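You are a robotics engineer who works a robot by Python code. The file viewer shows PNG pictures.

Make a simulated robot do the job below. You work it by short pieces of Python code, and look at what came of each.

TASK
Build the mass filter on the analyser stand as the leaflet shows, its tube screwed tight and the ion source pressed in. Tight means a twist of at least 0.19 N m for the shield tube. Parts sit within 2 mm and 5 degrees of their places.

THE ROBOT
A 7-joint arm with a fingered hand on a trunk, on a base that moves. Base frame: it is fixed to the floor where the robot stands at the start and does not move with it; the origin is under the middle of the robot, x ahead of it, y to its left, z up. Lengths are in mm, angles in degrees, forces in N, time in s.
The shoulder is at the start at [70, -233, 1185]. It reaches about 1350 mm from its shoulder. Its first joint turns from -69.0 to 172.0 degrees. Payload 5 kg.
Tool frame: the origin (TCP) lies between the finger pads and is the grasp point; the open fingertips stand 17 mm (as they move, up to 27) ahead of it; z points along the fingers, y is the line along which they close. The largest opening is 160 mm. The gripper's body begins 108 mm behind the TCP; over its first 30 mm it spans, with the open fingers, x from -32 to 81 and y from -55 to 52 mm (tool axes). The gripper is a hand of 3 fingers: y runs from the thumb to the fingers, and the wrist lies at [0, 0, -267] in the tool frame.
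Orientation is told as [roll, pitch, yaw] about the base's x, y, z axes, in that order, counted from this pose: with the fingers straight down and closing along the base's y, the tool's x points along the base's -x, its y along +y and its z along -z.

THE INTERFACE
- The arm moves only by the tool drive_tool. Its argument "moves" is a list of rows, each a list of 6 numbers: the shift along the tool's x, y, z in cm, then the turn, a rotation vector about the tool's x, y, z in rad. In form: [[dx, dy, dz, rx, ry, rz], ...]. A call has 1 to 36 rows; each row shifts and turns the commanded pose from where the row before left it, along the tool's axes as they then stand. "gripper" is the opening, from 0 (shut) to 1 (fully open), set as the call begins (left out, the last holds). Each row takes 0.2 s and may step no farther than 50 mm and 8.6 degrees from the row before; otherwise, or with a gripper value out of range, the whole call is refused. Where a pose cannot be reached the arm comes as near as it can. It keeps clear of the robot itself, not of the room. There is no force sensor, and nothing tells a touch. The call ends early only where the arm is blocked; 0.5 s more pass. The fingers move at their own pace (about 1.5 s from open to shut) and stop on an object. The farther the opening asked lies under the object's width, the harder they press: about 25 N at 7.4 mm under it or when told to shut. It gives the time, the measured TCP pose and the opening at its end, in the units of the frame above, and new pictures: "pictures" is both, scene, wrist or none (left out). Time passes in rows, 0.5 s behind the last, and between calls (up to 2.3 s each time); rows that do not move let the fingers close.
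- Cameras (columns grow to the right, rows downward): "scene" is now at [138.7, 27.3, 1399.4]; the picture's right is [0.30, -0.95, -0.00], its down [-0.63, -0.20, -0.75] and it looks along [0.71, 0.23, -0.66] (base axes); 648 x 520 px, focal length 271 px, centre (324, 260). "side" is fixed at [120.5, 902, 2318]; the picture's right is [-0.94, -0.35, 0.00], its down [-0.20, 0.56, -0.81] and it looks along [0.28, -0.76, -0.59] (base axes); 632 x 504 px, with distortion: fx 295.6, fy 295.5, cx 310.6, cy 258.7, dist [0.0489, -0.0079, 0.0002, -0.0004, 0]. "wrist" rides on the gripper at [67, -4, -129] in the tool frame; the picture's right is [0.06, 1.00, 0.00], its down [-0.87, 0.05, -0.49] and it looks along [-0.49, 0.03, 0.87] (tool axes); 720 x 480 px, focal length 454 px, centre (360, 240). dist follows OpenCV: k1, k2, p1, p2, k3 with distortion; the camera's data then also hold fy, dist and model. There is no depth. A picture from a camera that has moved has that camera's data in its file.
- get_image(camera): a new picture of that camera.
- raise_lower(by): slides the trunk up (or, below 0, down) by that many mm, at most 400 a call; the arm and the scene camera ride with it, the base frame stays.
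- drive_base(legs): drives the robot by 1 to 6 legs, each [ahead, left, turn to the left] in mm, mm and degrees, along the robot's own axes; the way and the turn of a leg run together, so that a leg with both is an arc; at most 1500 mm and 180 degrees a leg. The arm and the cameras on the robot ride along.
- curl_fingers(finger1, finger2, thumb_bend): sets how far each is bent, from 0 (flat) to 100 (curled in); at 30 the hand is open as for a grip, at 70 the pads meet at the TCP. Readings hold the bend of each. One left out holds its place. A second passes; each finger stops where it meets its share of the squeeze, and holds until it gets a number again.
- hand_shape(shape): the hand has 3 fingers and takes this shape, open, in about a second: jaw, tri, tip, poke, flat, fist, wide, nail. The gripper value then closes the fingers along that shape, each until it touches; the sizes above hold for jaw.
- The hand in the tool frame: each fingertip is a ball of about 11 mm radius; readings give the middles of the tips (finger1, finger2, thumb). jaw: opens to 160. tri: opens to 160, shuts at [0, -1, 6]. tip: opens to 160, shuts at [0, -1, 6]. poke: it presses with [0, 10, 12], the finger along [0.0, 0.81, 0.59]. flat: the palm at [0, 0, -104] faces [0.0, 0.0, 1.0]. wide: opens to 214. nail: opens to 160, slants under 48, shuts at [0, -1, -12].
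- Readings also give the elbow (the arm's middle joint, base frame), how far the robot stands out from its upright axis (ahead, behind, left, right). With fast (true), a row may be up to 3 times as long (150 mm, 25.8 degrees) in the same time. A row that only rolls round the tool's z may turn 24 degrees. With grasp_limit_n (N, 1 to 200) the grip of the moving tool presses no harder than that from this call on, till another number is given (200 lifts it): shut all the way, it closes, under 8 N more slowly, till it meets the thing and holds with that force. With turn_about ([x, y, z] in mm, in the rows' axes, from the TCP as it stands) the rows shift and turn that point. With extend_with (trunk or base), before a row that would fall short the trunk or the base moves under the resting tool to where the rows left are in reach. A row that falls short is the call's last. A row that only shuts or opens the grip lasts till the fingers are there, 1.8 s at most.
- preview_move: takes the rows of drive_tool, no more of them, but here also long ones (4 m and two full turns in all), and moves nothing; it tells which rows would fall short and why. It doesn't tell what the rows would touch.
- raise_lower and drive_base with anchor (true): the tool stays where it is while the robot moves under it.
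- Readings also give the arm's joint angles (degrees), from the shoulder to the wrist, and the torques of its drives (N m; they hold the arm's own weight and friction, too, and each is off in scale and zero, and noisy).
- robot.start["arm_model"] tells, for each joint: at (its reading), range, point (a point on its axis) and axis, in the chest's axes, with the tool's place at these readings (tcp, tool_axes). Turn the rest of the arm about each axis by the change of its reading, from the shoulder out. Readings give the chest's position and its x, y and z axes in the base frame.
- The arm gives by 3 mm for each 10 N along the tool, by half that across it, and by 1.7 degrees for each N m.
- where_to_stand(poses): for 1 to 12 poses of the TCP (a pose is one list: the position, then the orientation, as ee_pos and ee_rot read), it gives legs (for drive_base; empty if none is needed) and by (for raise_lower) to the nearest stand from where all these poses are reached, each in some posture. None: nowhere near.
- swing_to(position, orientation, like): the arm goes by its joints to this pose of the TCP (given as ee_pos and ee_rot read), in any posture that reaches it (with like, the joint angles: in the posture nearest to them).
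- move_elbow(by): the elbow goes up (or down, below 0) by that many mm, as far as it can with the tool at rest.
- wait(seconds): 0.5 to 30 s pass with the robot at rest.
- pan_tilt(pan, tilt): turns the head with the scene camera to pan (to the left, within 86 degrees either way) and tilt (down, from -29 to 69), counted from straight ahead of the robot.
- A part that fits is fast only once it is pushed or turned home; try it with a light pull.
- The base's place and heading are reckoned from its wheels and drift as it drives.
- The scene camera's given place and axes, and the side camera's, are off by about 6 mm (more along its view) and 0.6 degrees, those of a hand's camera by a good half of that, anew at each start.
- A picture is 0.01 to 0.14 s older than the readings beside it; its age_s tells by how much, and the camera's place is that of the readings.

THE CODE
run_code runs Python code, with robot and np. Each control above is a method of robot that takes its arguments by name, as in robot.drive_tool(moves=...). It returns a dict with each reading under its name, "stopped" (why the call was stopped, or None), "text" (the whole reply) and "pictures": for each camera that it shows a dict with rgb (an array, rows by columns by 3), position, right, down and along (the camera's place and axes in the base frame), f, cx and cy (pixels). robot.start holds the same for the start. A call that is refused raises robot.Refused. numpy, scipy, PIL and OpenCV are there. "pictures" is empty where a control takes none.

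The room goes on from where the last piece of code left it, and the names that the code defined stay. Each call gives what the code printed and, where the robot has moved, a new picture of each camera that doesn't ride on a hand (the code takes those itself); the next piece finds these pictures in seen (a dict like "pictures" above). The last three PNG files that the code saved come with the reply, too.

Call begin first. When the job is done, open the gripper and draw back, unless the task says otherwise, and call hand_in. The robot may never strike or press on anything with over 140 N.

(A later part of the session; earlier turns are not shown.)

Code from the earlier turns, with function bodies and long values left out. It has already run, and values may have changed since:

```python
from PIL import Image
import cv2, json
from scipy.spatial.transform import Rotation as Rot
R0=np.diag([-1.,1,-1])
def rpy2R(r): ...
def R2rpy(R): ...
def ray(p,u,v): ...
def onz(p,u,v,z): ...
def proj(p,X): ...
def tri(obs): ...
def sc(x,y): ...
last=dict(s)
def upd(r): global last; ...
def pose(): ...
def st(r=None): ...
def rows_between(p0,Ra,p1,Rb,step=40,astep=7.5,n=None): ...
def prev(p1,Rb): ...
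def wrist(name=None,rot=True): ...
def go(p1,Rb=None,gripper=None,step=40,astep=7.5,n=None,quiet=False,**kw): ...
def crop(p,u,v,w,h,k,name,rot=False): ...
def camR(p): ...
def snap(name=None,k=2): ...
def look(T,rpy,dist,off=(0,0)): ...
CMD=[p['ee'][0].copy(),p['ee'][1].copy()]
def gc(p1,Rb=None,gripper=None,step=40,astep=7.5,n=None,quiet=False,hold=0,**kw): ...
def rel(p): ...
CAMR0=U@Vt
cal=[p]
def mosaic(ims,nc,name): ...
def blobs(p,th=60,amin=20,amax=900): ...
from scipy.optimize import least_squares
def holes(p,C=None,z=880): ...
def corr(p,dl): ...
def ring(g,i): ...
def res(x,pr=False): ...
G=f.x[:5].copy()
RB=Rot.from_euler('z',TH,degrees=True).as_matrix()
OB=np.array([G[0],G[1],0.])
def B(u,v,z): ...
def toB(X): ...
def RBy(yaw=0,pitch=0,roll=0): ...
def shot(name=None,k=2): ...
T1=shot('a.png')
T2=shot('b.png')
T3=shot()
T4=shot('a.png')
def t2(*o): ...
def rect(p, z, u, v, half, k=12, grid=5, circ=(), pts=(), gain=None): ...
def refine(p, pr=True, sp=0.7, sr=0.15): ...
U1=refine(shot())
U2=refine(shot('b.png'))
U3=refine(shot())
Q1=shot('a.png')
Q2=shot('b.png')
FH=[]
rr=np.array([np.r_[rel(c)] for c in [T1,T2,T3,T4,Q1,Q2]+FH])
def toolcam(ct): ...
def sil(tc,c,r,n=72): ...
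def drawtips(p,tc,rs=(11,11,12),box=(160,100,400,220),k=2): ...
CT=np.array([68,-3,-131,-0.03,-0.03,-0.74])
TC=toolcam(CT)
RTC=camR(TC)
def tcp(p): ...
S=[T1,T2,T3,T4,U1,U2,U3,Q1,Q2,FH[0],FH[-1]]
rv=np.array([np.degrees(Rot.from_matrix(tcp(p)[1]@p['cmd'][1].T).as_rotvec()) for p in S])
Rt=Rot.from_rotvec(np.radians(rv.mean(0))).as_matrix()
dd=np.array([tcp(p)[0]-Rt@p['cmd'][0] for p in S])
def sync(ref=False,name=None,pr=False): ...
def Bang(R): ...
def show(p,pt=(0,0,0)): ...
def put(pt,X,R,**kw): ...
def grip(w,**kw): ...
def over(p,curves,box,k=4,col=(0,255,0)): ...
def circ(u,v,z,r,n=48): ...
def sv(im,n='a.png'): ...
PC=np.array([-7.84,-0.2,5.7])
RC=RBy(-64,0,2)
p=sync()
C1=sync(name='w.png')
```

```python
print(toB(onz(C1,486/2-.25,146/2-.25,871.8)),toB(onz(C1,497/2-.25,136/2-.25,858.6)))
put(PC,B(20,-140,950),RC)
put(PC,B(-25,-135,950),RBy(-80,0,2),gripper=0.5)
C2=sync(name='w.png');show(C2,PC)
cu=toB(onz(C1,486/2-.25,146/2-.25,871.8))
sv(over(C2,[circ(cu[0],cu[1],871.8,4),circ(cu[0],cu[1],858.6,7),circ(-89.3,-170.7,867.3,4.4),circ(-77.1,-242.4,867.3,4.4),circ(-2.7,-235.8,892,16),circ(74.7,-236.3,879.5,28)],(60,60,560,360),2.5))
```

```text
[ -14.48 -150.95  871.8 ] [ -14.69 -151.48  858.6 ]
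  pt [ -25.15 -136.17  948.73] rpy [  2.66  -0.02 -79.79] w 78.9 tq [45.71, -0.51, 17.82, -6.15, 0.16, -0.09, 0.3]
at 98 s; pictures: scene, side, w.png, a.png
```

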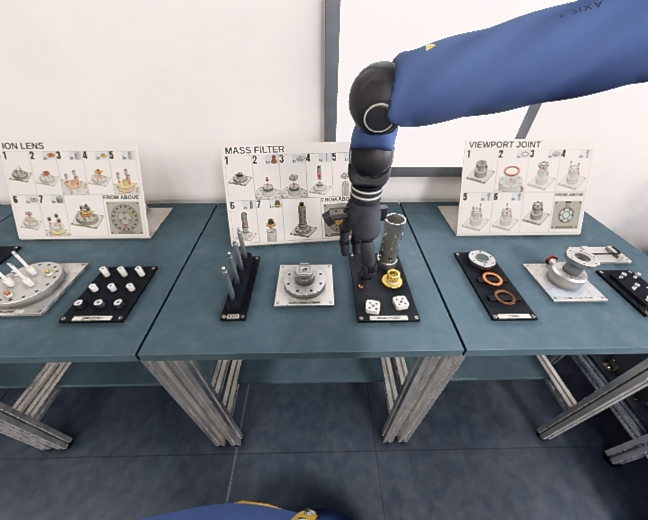

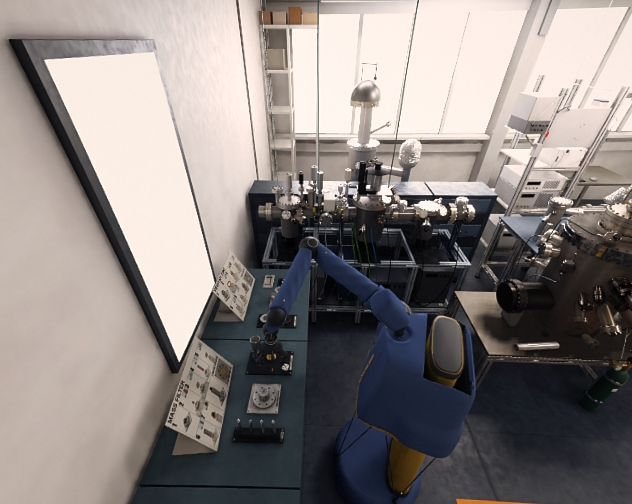

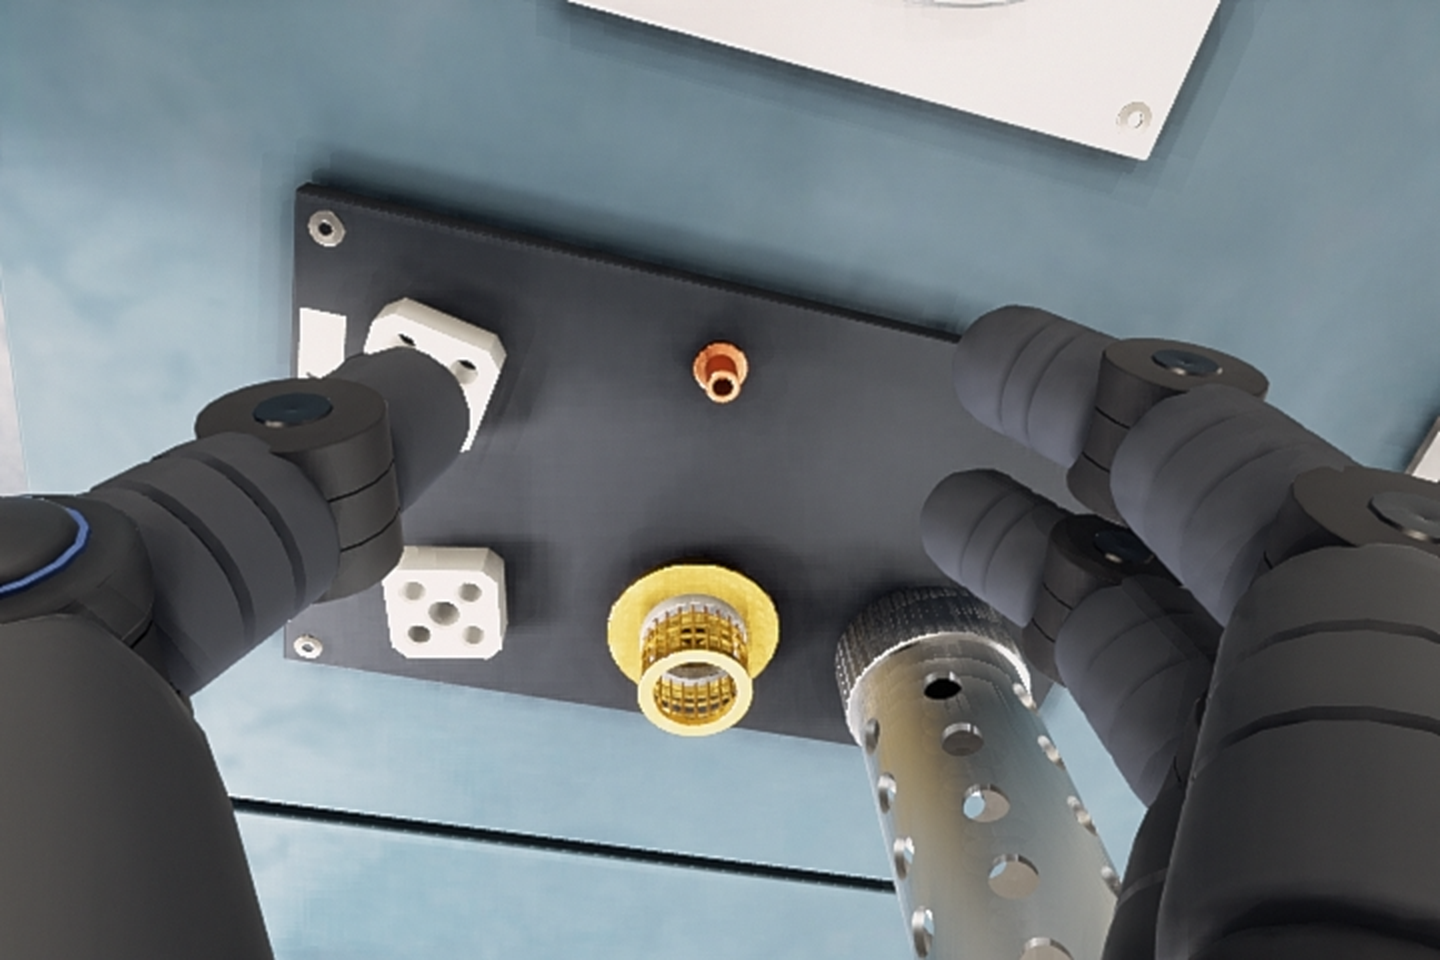

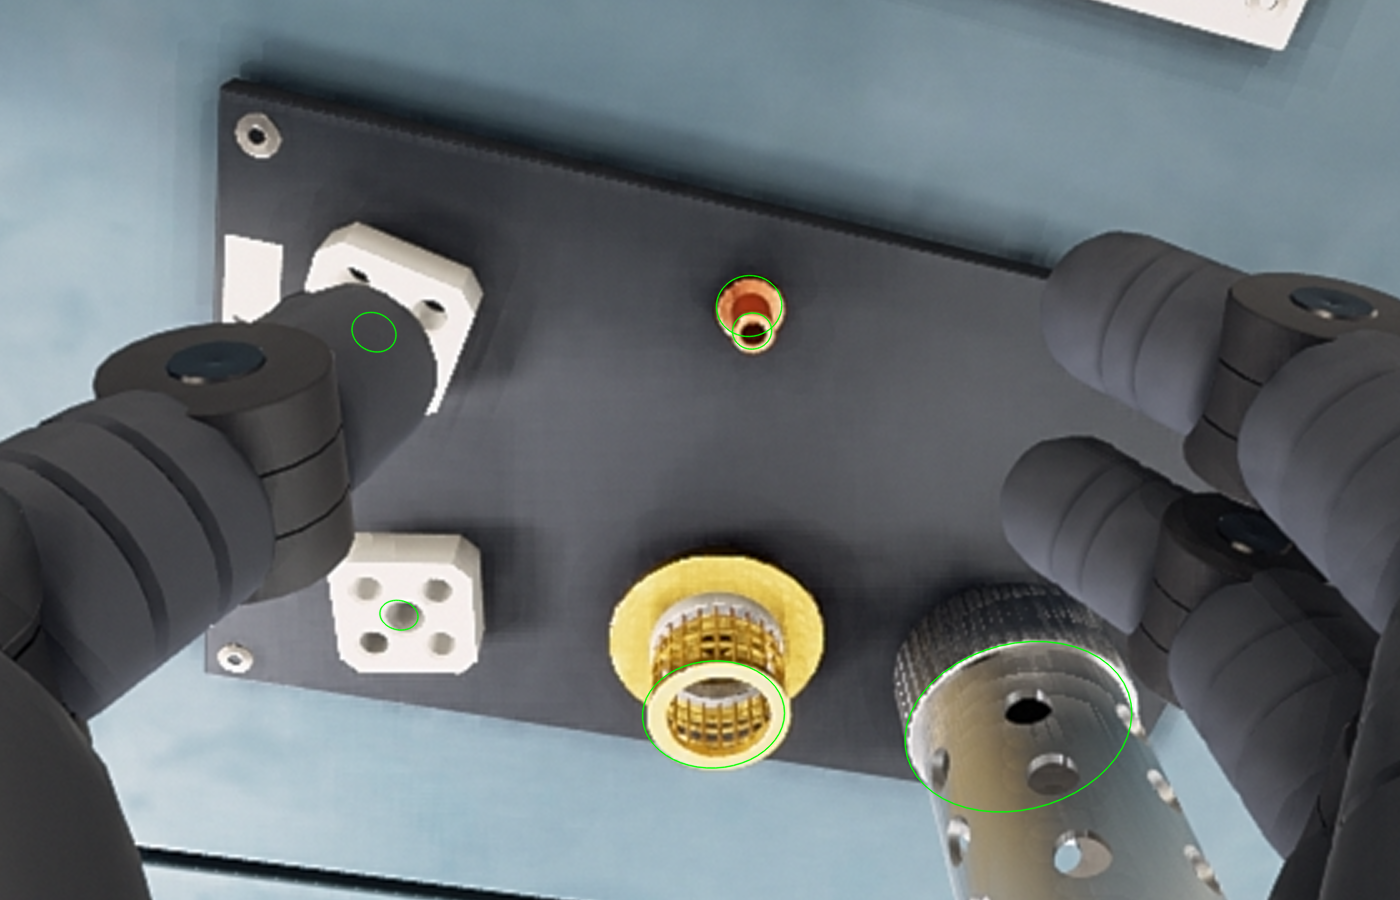

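```python
RC=RBy(-16,0,2)
put(PC,B(-18,-148,940),RC,gripper=24/160)
p=sync();show(p,PC)
put(PC,B(-14.5,-151.3,895),RC,step=20)
C3=sync(name='w.png');show(C3,PC)
def cupov(p,u,v,zb=855.7):
    c=proj(p,B(u,v,zb+10))
    return over(p,[circ(u,v,zb+16,4),circ(u,v,zb+16,2.5),circ(u,v,zb+3,7)],(c[0]-70,c[1]-60,140,120),7)
sv(cupov(C3,-14.5,-151.3))
```

```text
pt [ -17.6  -147.06  938.94] rpy [  1.98   0.35 -16.1 ] w 24.5 tq [45.41, 0.6, 16.61, -6.66, 0.28, 0.02, 0.33]
  pt [ -16.47 -150.83  895.15] rpy [  1.7   -0.   -16.23] w 24.5 tq [46.87, 0.38, 17.25, -5.23, 0.3, 0.08, 0.3]
at 101 s; pictures: scene, side, w.png, a.png
```

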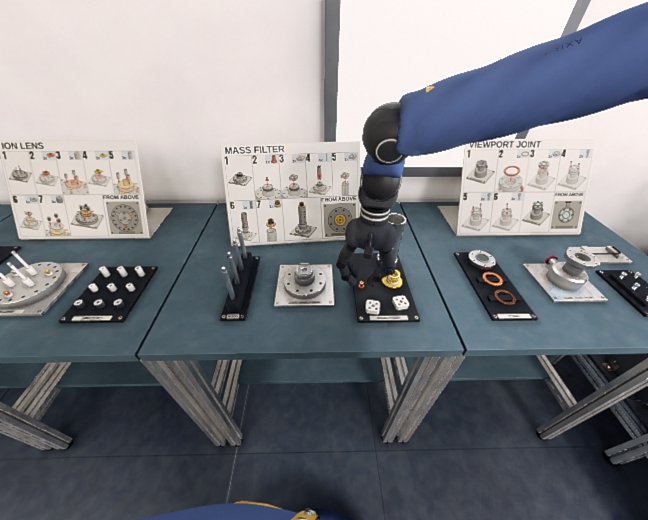

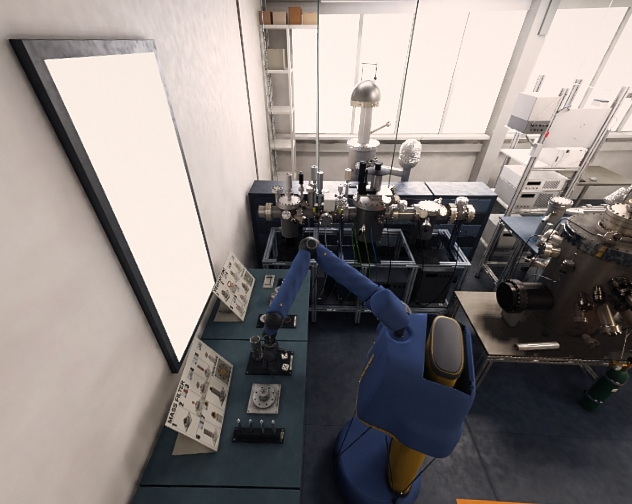

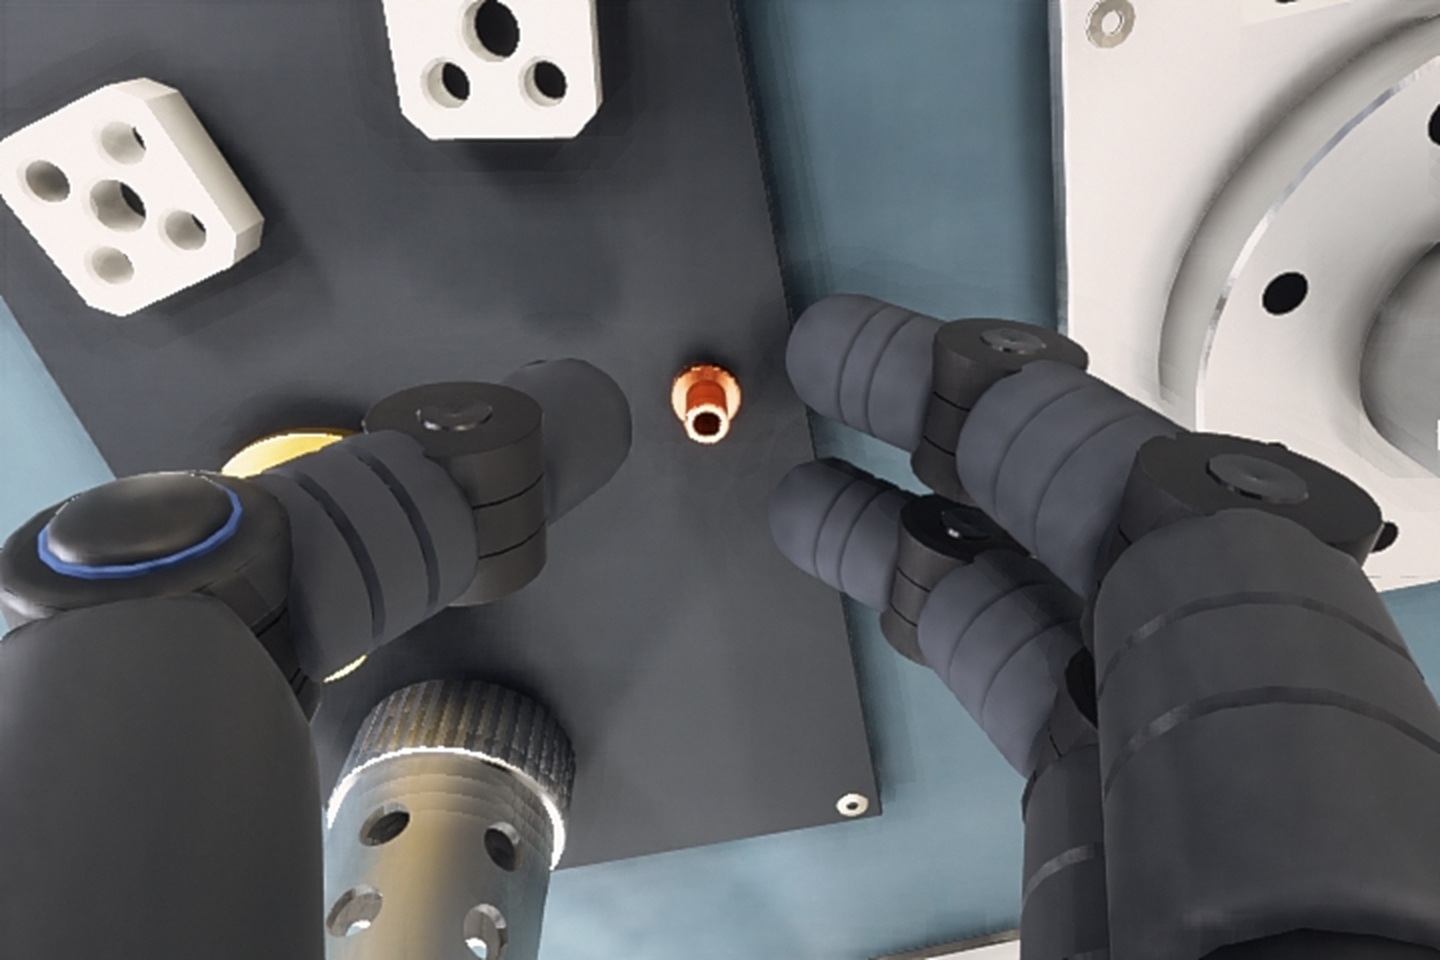

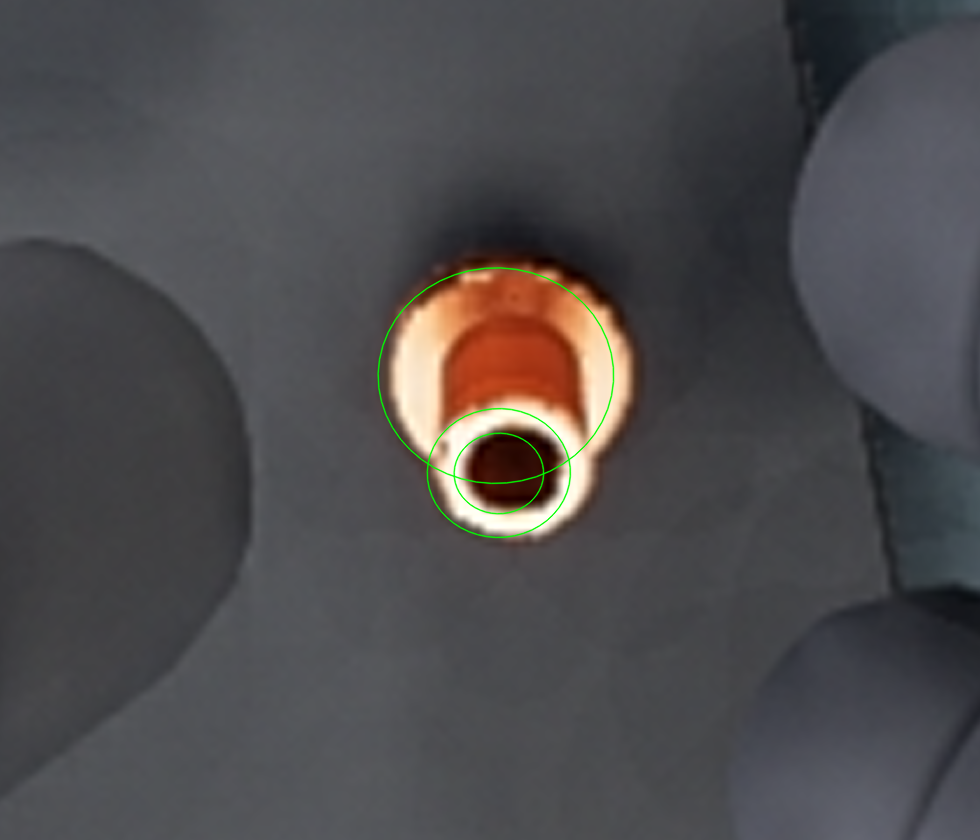

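```python
def dark(p,X,r,inv=False):
    # centroid of a dark spot near the projection of X, r = spot radius in mm
    c=proj(p,X);sc_=p['f']/np.linalg.norm(p['position']-X)
    g=p['rgb'].astype(float).mean(2)
    if inv:g=255-g
    yy,xx=np.mgrid[0:480,0:720]
    for it in range(8):
        m=(xx-c[0])**2+(yy-c[1])**2<(r*sc_*1.25)**2
        v=g[m];lo,hi=np.percentile(v,10),np.percentile(v,92)
        w=np.clip((lo+.7*(hi-lo)-v)/(.5*(hi-lo)),0,1)
        c=np.array([(w*xx[m]).sum(),(w*yy[m]).sum()])/w.sum()
    return c
c=dark(C3,B(-14.5,-150.5,871.8),2.5);cu=toB(onz(C3,*c,871.7));print(cu)
put(PC,B(cu[0],cu[1],878),RC,step=10)
C4=sync();show(C4,PC)
c=dark(C4,B(*cu),2.5);cu=toB(onz(C4,*c,871.7));print(cu)
put(PC,B(cu[0],cu[1],869.8),RC,step=5,gripper=14/160)
C5=sync();show(C5,PC)
c=dark(C5,B(*cu),2.5);cu=toB(onz(C5,*c,871.7));print(cu)
print(last['fingertips'])
sv(cupov(C5,cu[0],cu[1]))
```

```text
[ -14.59 -150.4   871.7 ]
  pt [ -12.97 -150.93  878.74] rpy [  2.26   0.08 -15.76] w 24.5 tq [48.55, 0.89, 17.91, -5.3, 0.15, 0.12, 0.27]
[ -13.36 -151.05  871.7 ]
  pt [ -14.93 -150.75  871.41] rpy [  1.67   0.02 -16.21] w 14.9 tq [46.92, -1.04, 16.56, -4.25, 0.25, 0.09, 0.27]
[ -14.3  -150.46  871.7 ]
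[[15.2, 16.9, 6.0], [-15.4, 17.1, 5.9], [-0.3, -17.8, 4.3]]
at 103 s; pictures: scene, side, a.png
```

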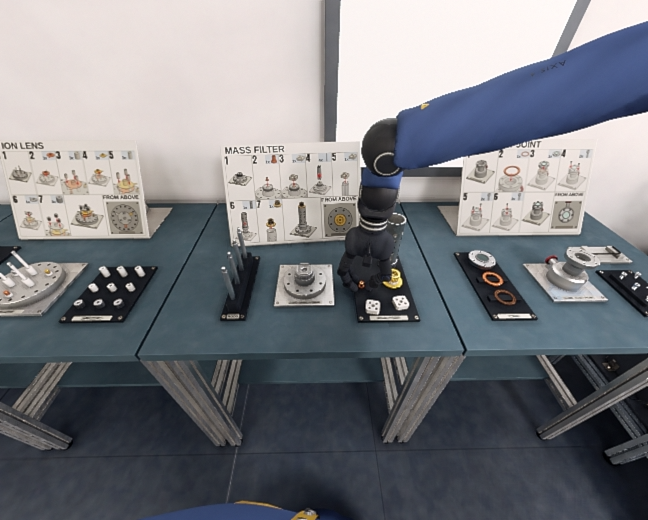

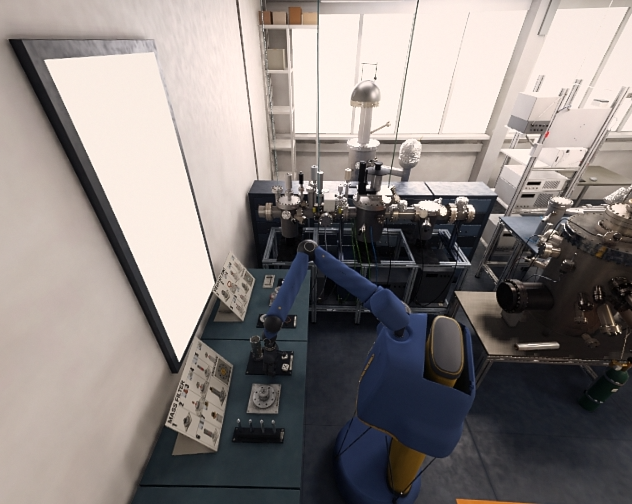

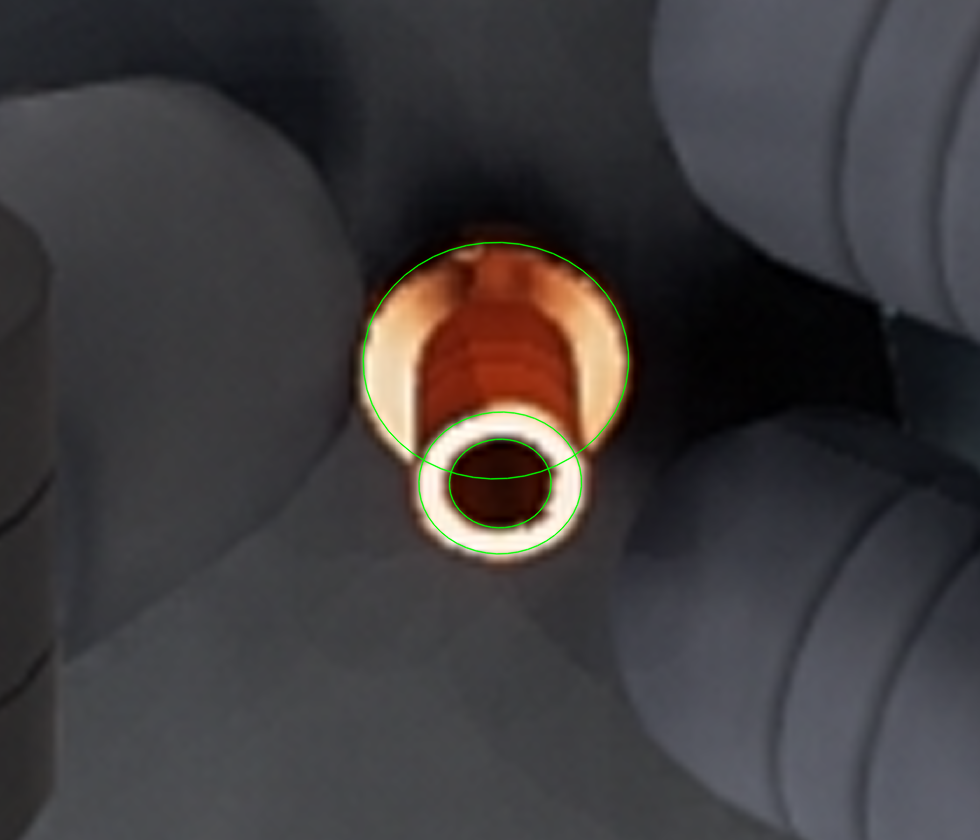

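```python
def dB(du=0,dv=0,dz=0,**kw):
    kw.setdefault('quiet',True)
    return gc(CMD[0]+RB@np.array([du,dv,dz],float),CMD[1],**kw)
dB(0.5,0.2,-1.0)
grip(8,grasp_limit_n=6)
C6=shot();show(C6,PC)
c=dark(C6,B(*cu),2.5);cu=toB(onz(C6,*c,871.7));print(cu)
grip(1.5,grasp_limit_n=6)
upd(robot.wait(seconds=0.5));print(last['width'],last['fingertips'])
C7=shot();show(C7,PC)
c=dark(C7,B(*cu),2.5);cu2=toB(onz(C7,*c,871.7));print(cu2)
mosaic([cupov(C6,cu[0],cu[1])[100:700,100:900],cupov(C7,cu[0],cu[1])[100:700,100:900]],2,'a.png')
```

```text
grip 12.5 [70.0, 70.0, 67.0] [[14.7, 12.0, 3.9], [-15.3, 13.1, 5.5], [0.9, -13.6, 2.9]] None
  pt [ -13.47 -149.35  869.99] rpy [  1.75  -0.03 -16.29] w 12.5 tq [45.79, 0.74, 17.67, -3.95, 0.36, 0.15, 0.26]
[ -12.81 -148.86  871.7 ]
  grip 11.5 [70.0, 70.0, 68.0] [[15.0, 11.2, 3.8], [-15.1, 11.8, 4.0], [0.4, -13.2, 3.7]] None
10.7 [[15.0, 11.2, 3.8], [-15.1, 11.8, 4.0], [0.4, -13.2, 3.7]]
  pt [ -13.53 -149.44  870.08] rpy [  1.76  -0.02 -16.29] w 10.7 tq [47.3, 0.22, 18.39, -5.34, 0.47, 0.03, 0.32]
[ -12.79 -148.57  871.7 ]
at 105 s; pictures: scene, side, a.png
```

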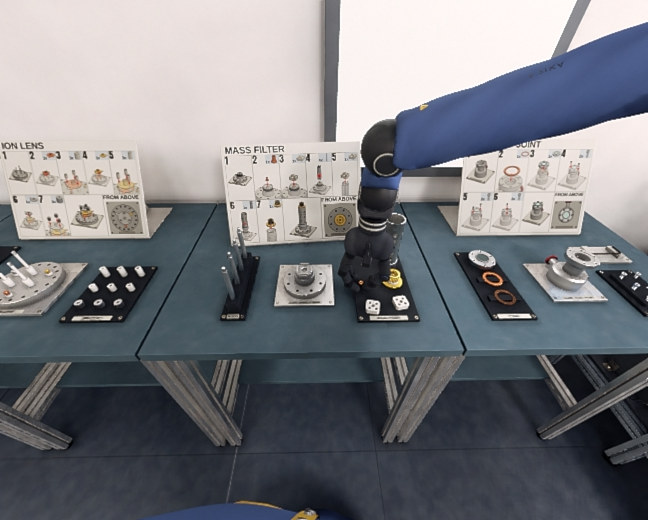

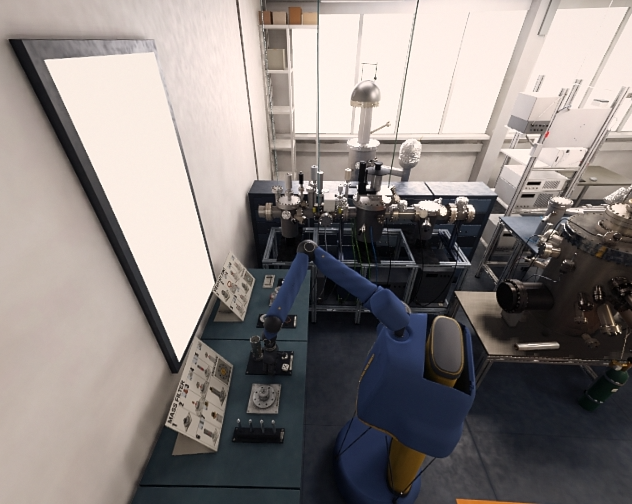

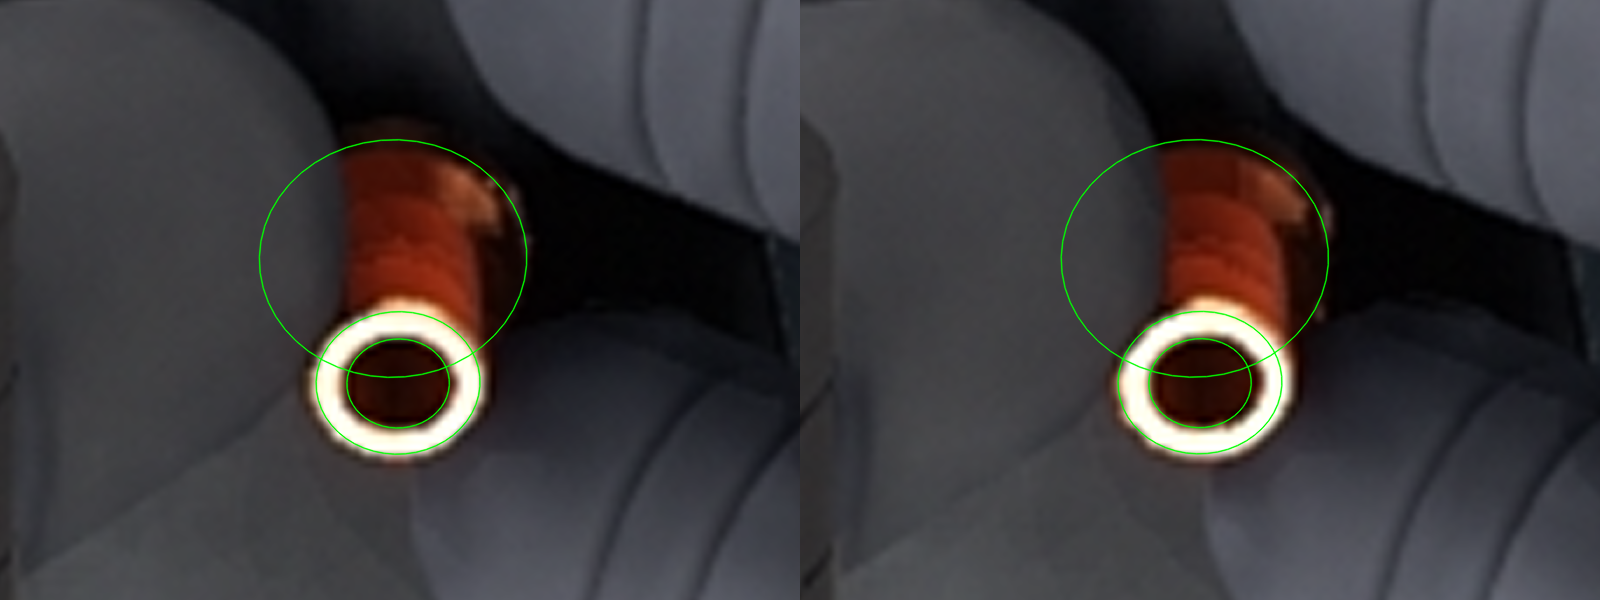

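```python
P,R=tcp(C7);CUPT=R.T@(B(*cu2)-P);print('cup top in tool',CUPT);CUPAX=R.T@np.array([0,0,1.])
def tcirc(p,c,ax,r,n=48):
    P,R=tcp(p);ax=ax/np.linalg.norm(ax);a=np.cross(ax,[.3,.9,.1]);a/=np.linalg.norm(a);b=np.cross(ax,a);t=np.linspace(0,2*np.pi,n,endpoint=False)
    return (c+r*(np.outer(np.cos(t),a)+np.outer(np.sin(t),b)))@R.T+P
def cuph(p,extra=[]):
    return over(p,[tcirc(p,CUPT,CUPAX,4),tcirc(p,CUPT-13*CUPAX,CUPAX,7),tcirc(p,CUPT-16*CUPAX,CUPAX,7)]+extra,(300,190,110,85),7)
dB(0,0,6,step=2)
C8=shot()
dB(0,0,25,step=6)
C9=shot();st()
mosaic([cuph(C8),cuph(C9)],2,'a.png')
```

```text
cup top in tool [-8.31  0.89  4.11]
t 107.4 pos [640.6, 81.4, 904.9] rot [1.7, 0.0, 2.6] w 6.0 stop None 
  q [118.1, 12.4, -114.5, 112.5, -61.4, 18.2, 96.6] tq [46.86, 0.13, 16.94, -6.28, 0.14, 0.21, 0.2] bend [70.0, 70.0, 69.0]
at 107 s; pictures: scene, side, a.png
```

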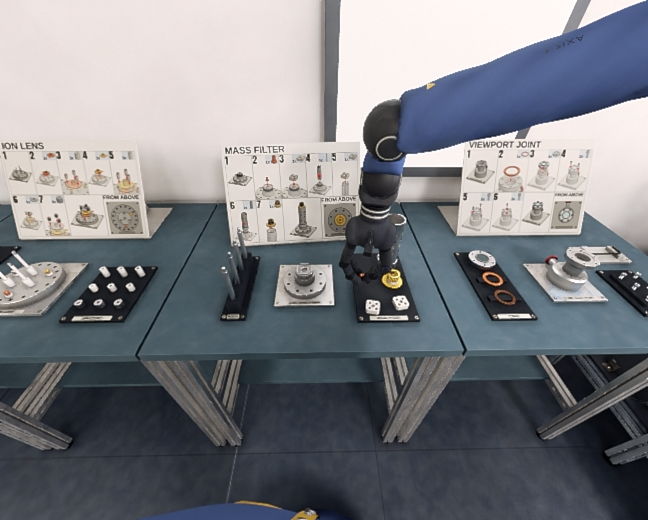

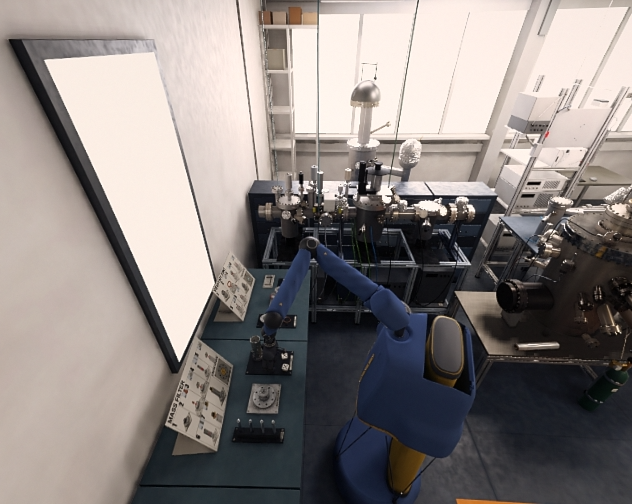

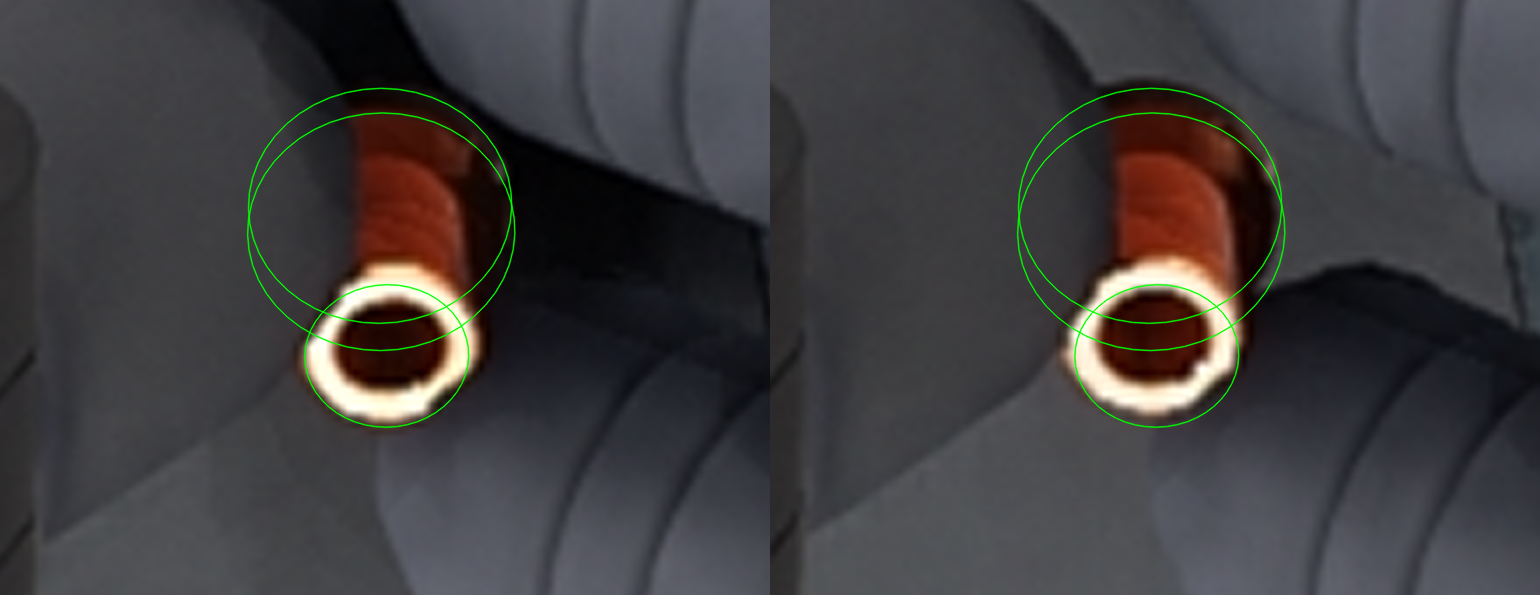

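```python
CB=CUPT-16*CUPAX
print(last['fingertips'])
put(CB,B(-12,-120,922),RC,step=25)
put(CB,B(0,0,920),RC,step=25)
C10=sync(True,'w.png',True);show(C10,CB);print(last['fingertips'],last['bend'])
sv(cuph(C10,[circ(0,0,909,7.3)]))
```

```text
[[15.7, 11.6, 4.9], [-14.7, 12.7, 5.7], [0.1, -13.3, 3.8]]
holes 4 corr [-0.41  0.69  0.34  0.17  0.22 -0.16] res 0.6939427881863481 shift at stand [0.28 0.19]
  pt [ -0.19  -0.28 917.79] rpy [  2.2   -0.09 -15.61] w 5.2 tq [44.43, 5.84, 18.1, -5.99, 0.38, -0.02, 0.38]
[[15.7, 11.6, 4.9], [-14.7, 12.7, 5.7], [0.1, -13.3, 3.8]] [70.0, 69.0, 69.0]
at 110 s; pictures: scene, side, w.png, a.png
```

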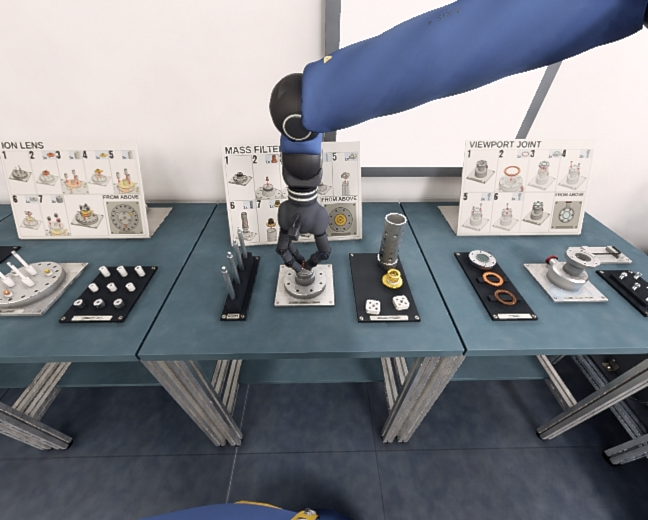

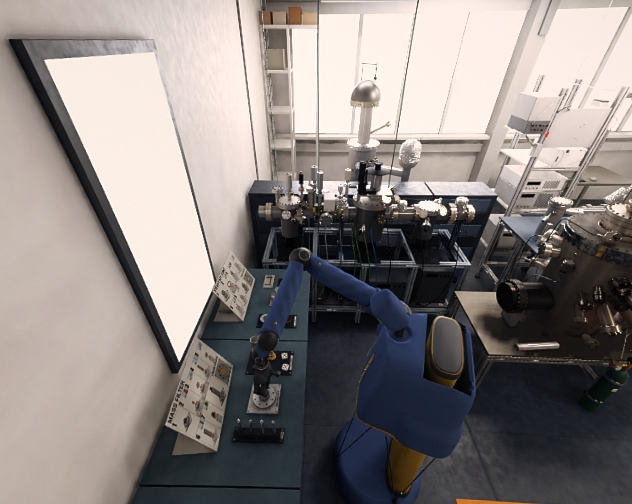

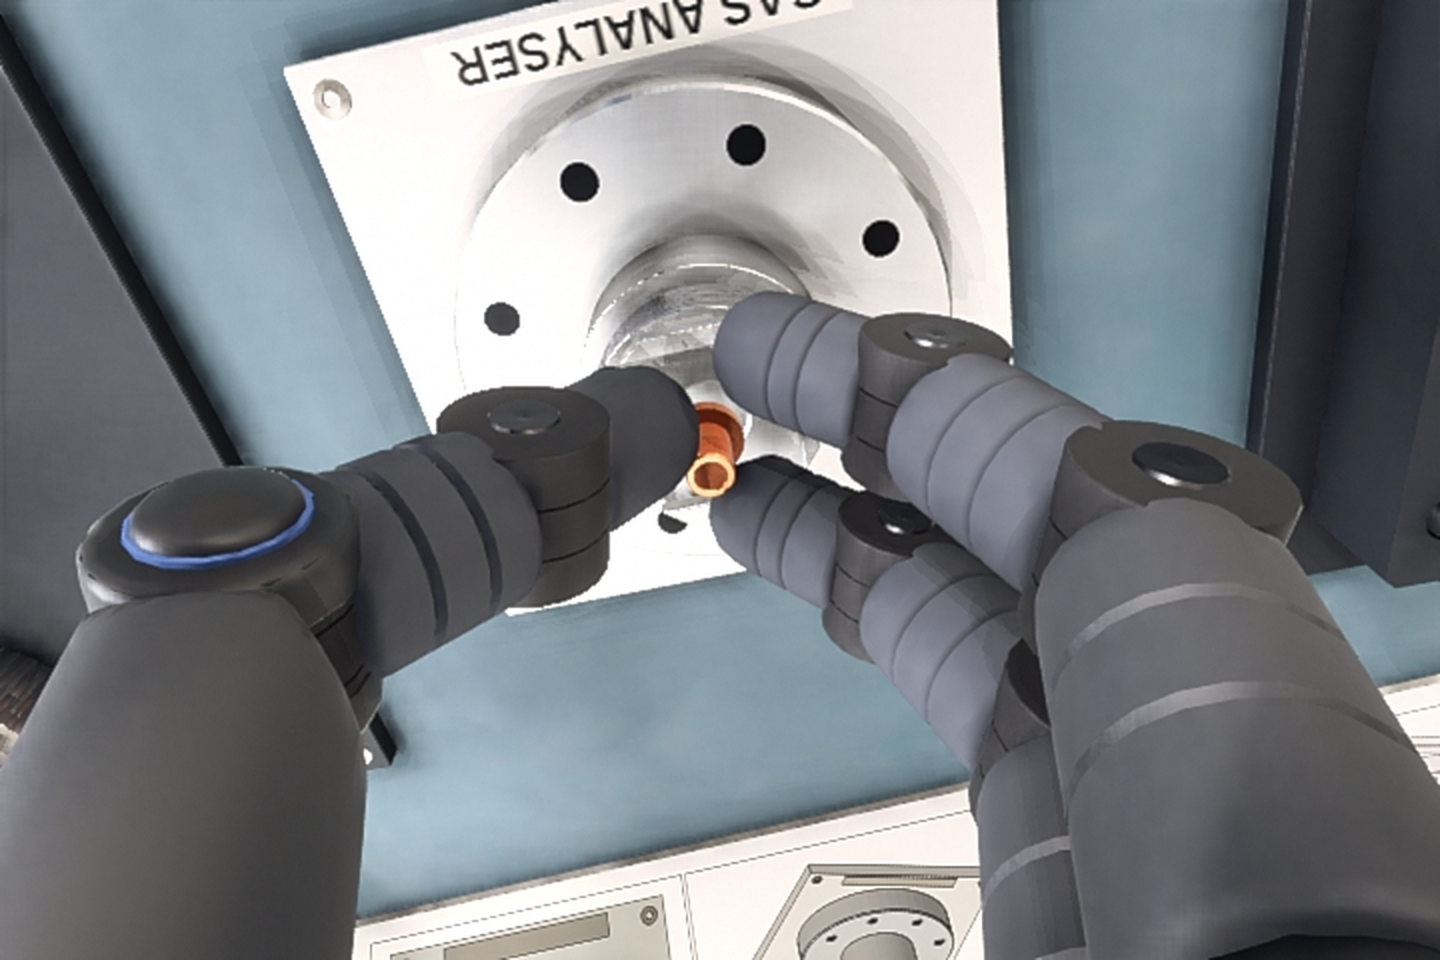

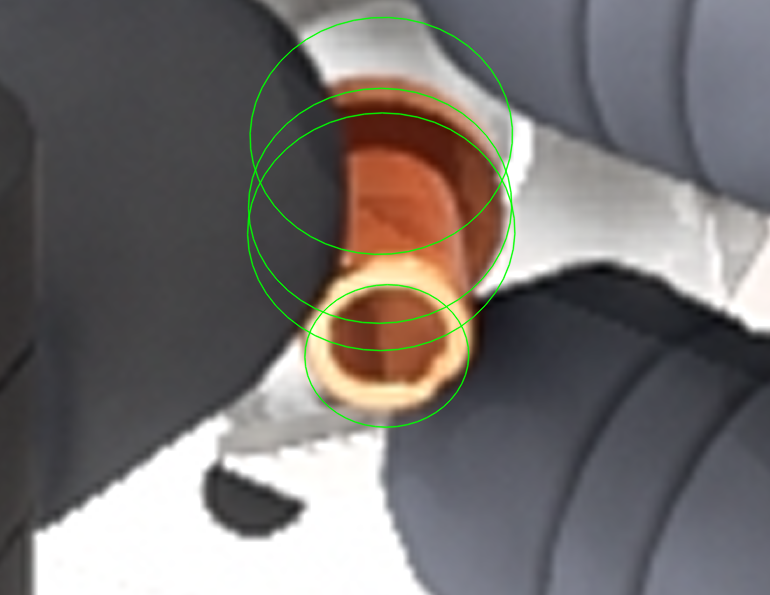

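```python
from scipy.ndimage import map_coordinates
def holefit(p,g,X,r=4.1,search=3.0):
    # centre of a dark disc on a horizontal plane; returns pixel or None
    k=4;n=int((r+search+2)*k);ii,jj=np.mgrid[-n:n+1,-n:n+1]
    c=np.array(X,float)
    for it in range(4):
        Q=proj(p,c+np.stack([ii/k,jj/k,0*ii],-1))
        rr=np.hypot(ii,jj)/k
        if it>0:
            mm=rr<r+1.6
            if Q[mm][:,0].min()<0 or Q[mm][:,1].min()<0 or Q[mm][:,0].max()>719 or Q[mm][:,1].max()>479: return None
        v=map_coordinates(g,[Q[...,1],Q[...,0]],order=1,mode='nearest')
        m=rr<(r+search if it<2 else r+1.2)
        lo=np.median(v[rr<1.2]) if it>0 else np.percentile(v[m],5);hi=np.percentile(v[m],90)
        if hi-lo<50:return None
        w=np.clip((lo+.75*(hi-lo)-v)/(.5*(hi-lo)),0,1)*m
        if w.sum()==0:return None
        c=c+np.array([(w*ii).sum(),(w*jj).sum(),0])/w.sum()/k
    a=w.sum()/k/k
    if v[(rr>r+.9)&(rr<r+1.5)].min()<lo+.5*(hi-lo) or v[rr<r-1.1].max()>lo+.5*(hi-lo): return None
    return proj(p,c),np.sqrt(a/np.pi)
def refine(p,pr=True,sp=0.7,sr=0.2):
    g=p['rgb'].astype(float).mean(2);h=[]
    for i in range(8):
        X=ring(G,i)
        if (X-p['position'])@p['along']<30: continue
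        o=holefit(p,g,X)
        if o is not None:h.append((i,*o[0],o[1]))
    if len(h)<1: print('  no holes');p['nh']=0;return p
    h=np.array(h)
    def rs(x): return np.r_[(proj(corr(p,x),ring(G,h[:,0]))-h[:,1:3]).ravel()/.1,x[:3]/sp,x[3:]/sr]
    f=least_squares(rs,np.zeros(6),loss='soft_l1')
    q=corr(p,f.x)
    if pr: print('  holes',h[:,0].astype(int),'r',h[:,3].mean().round(2),'corr',f.x,'res %.2f'%(np.abs(f.fun[:-6]).max()*.1))
    q['nh']=len(h);q['hh']=h
    return q
CB=CUPT-16*CUPAX+np.array([0.3,-0.35,1.0])
C10=sync(True,None,True);show(C10,CB)
put(CB,B(0,0,912),RC,step=3)
C11=sync(True,None,True);show(C11,CB)
def cuph(p,extra=[]):
    return over(p,[tcirc(p,CB+16*CUPAX,CUPAX,4),tcirc(p,CB,CUPAX,7)]+extra,(300,180,110,85),7)
mosaic([cuph(C11,[circ(0,0,909,7.3)]),over(C11,[],(300,180,110,85),7)],2,'a.png')
```

```text
holes [3 4 5 6] r 3.93 corr [-0.05  0.35 -1.01 -0.05  0.07 -0.1 ] res 0.05
  pt [ -0.98  -0.56 918.08] rpy [  2.1   -0.3  -15.74] w 5.2 tq [44.43, 5.84, 18.1, -5.99, 0.38, -0.02, 0.38]
  holes [3 4 5 6] r 3.96 corr [-0.11 -0.15  0.04  0.03  0.09 -0.04] res 0.05
  pt [ -0.29   0.59 911.28] rpy [  2.15   0.34 -16.07] w 5.2 tq [44.43, 6.21, 16.42, -5.79, 0.34, -0.05, 0.24]
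at 111 s; pictures: scene, side, a.png
```

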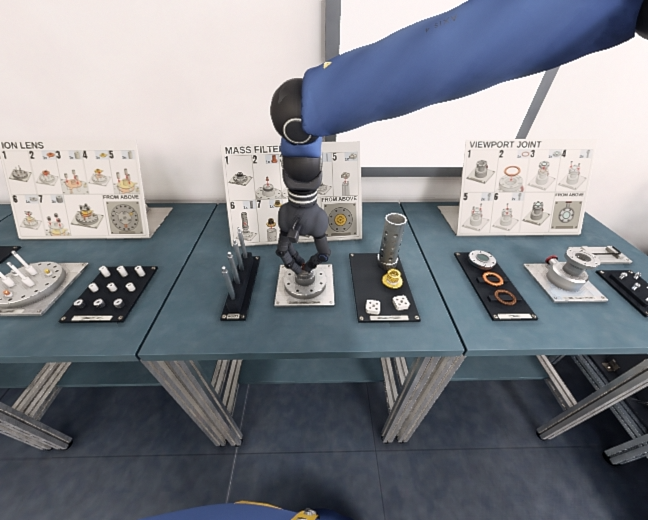

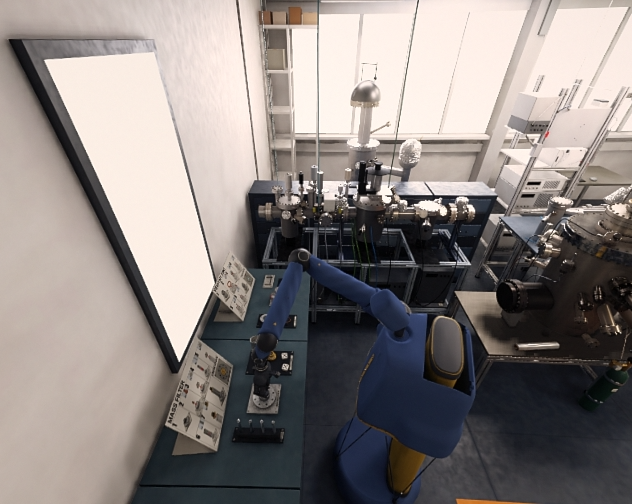

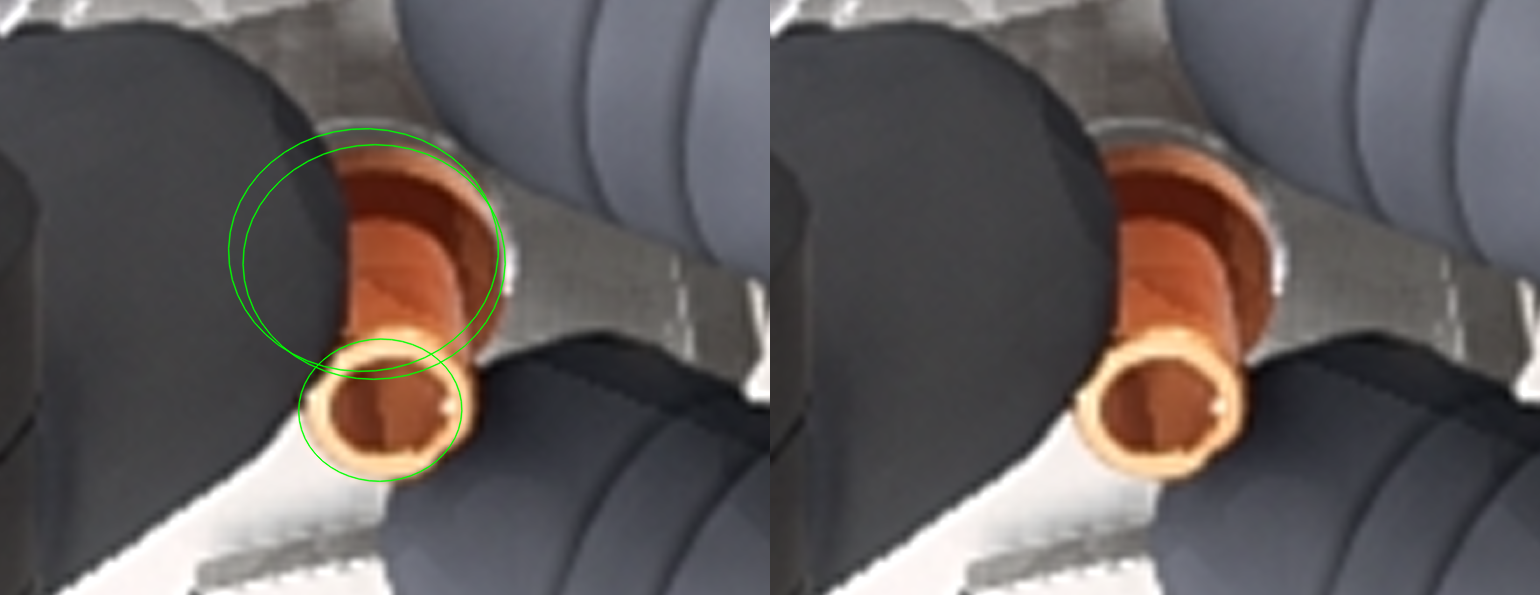

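```python
dB(0.25,-0.55,-1.5)
C12=sync(True,None,True);show(C12,CB)
P,R=tcp(C12);e=toB(P+R@CB)
dB(-e[0]*.7,-e[1]*.7,907.6-e[2],step=1.2)
C13=sync(True,None,True);show(C13,CB);print(last['fingertips'])
mosaic([cuph(C12,[circ(0,0,909,7.3)]),over(C12,[],(300,180,110,85),7),cuph(C13,[circ(0,0,909,7.3)]),over(C13,[],(300,180,110,85),7)],2,'a.png')
```

```text
holes [3 4 5 6] r 3.94 corr [ 0.43  0.08 -0.58 -0.    0.13  0.02] res 0.02
  pt [  0.04   0.04 911.08] rpy [  2.18   0.24 -16.07] w 5.1 tq [44.34, 5.17, 17.11, -6.44, 0.51, -0.02, 0.2]
  holes [3 4 5 6] r 3.94 corr [-0.48 -0.16 -0.85  0.08 -0.08 -0.02] res 0.02
  pt [ -0.12  -1.4  909.79] rpy [  1.95   0.36 -16.11] w 4.4 tq [40.01, 2.55, 15.14, -4.56, 0.62, -0.05, 0.31]
[[15.3, 6.9, 4.1], [-14.7, 12.7, 5.7], [-0.3, -9.8, 2.2]]
at 112 s; pictures: scene, side, a.png
```

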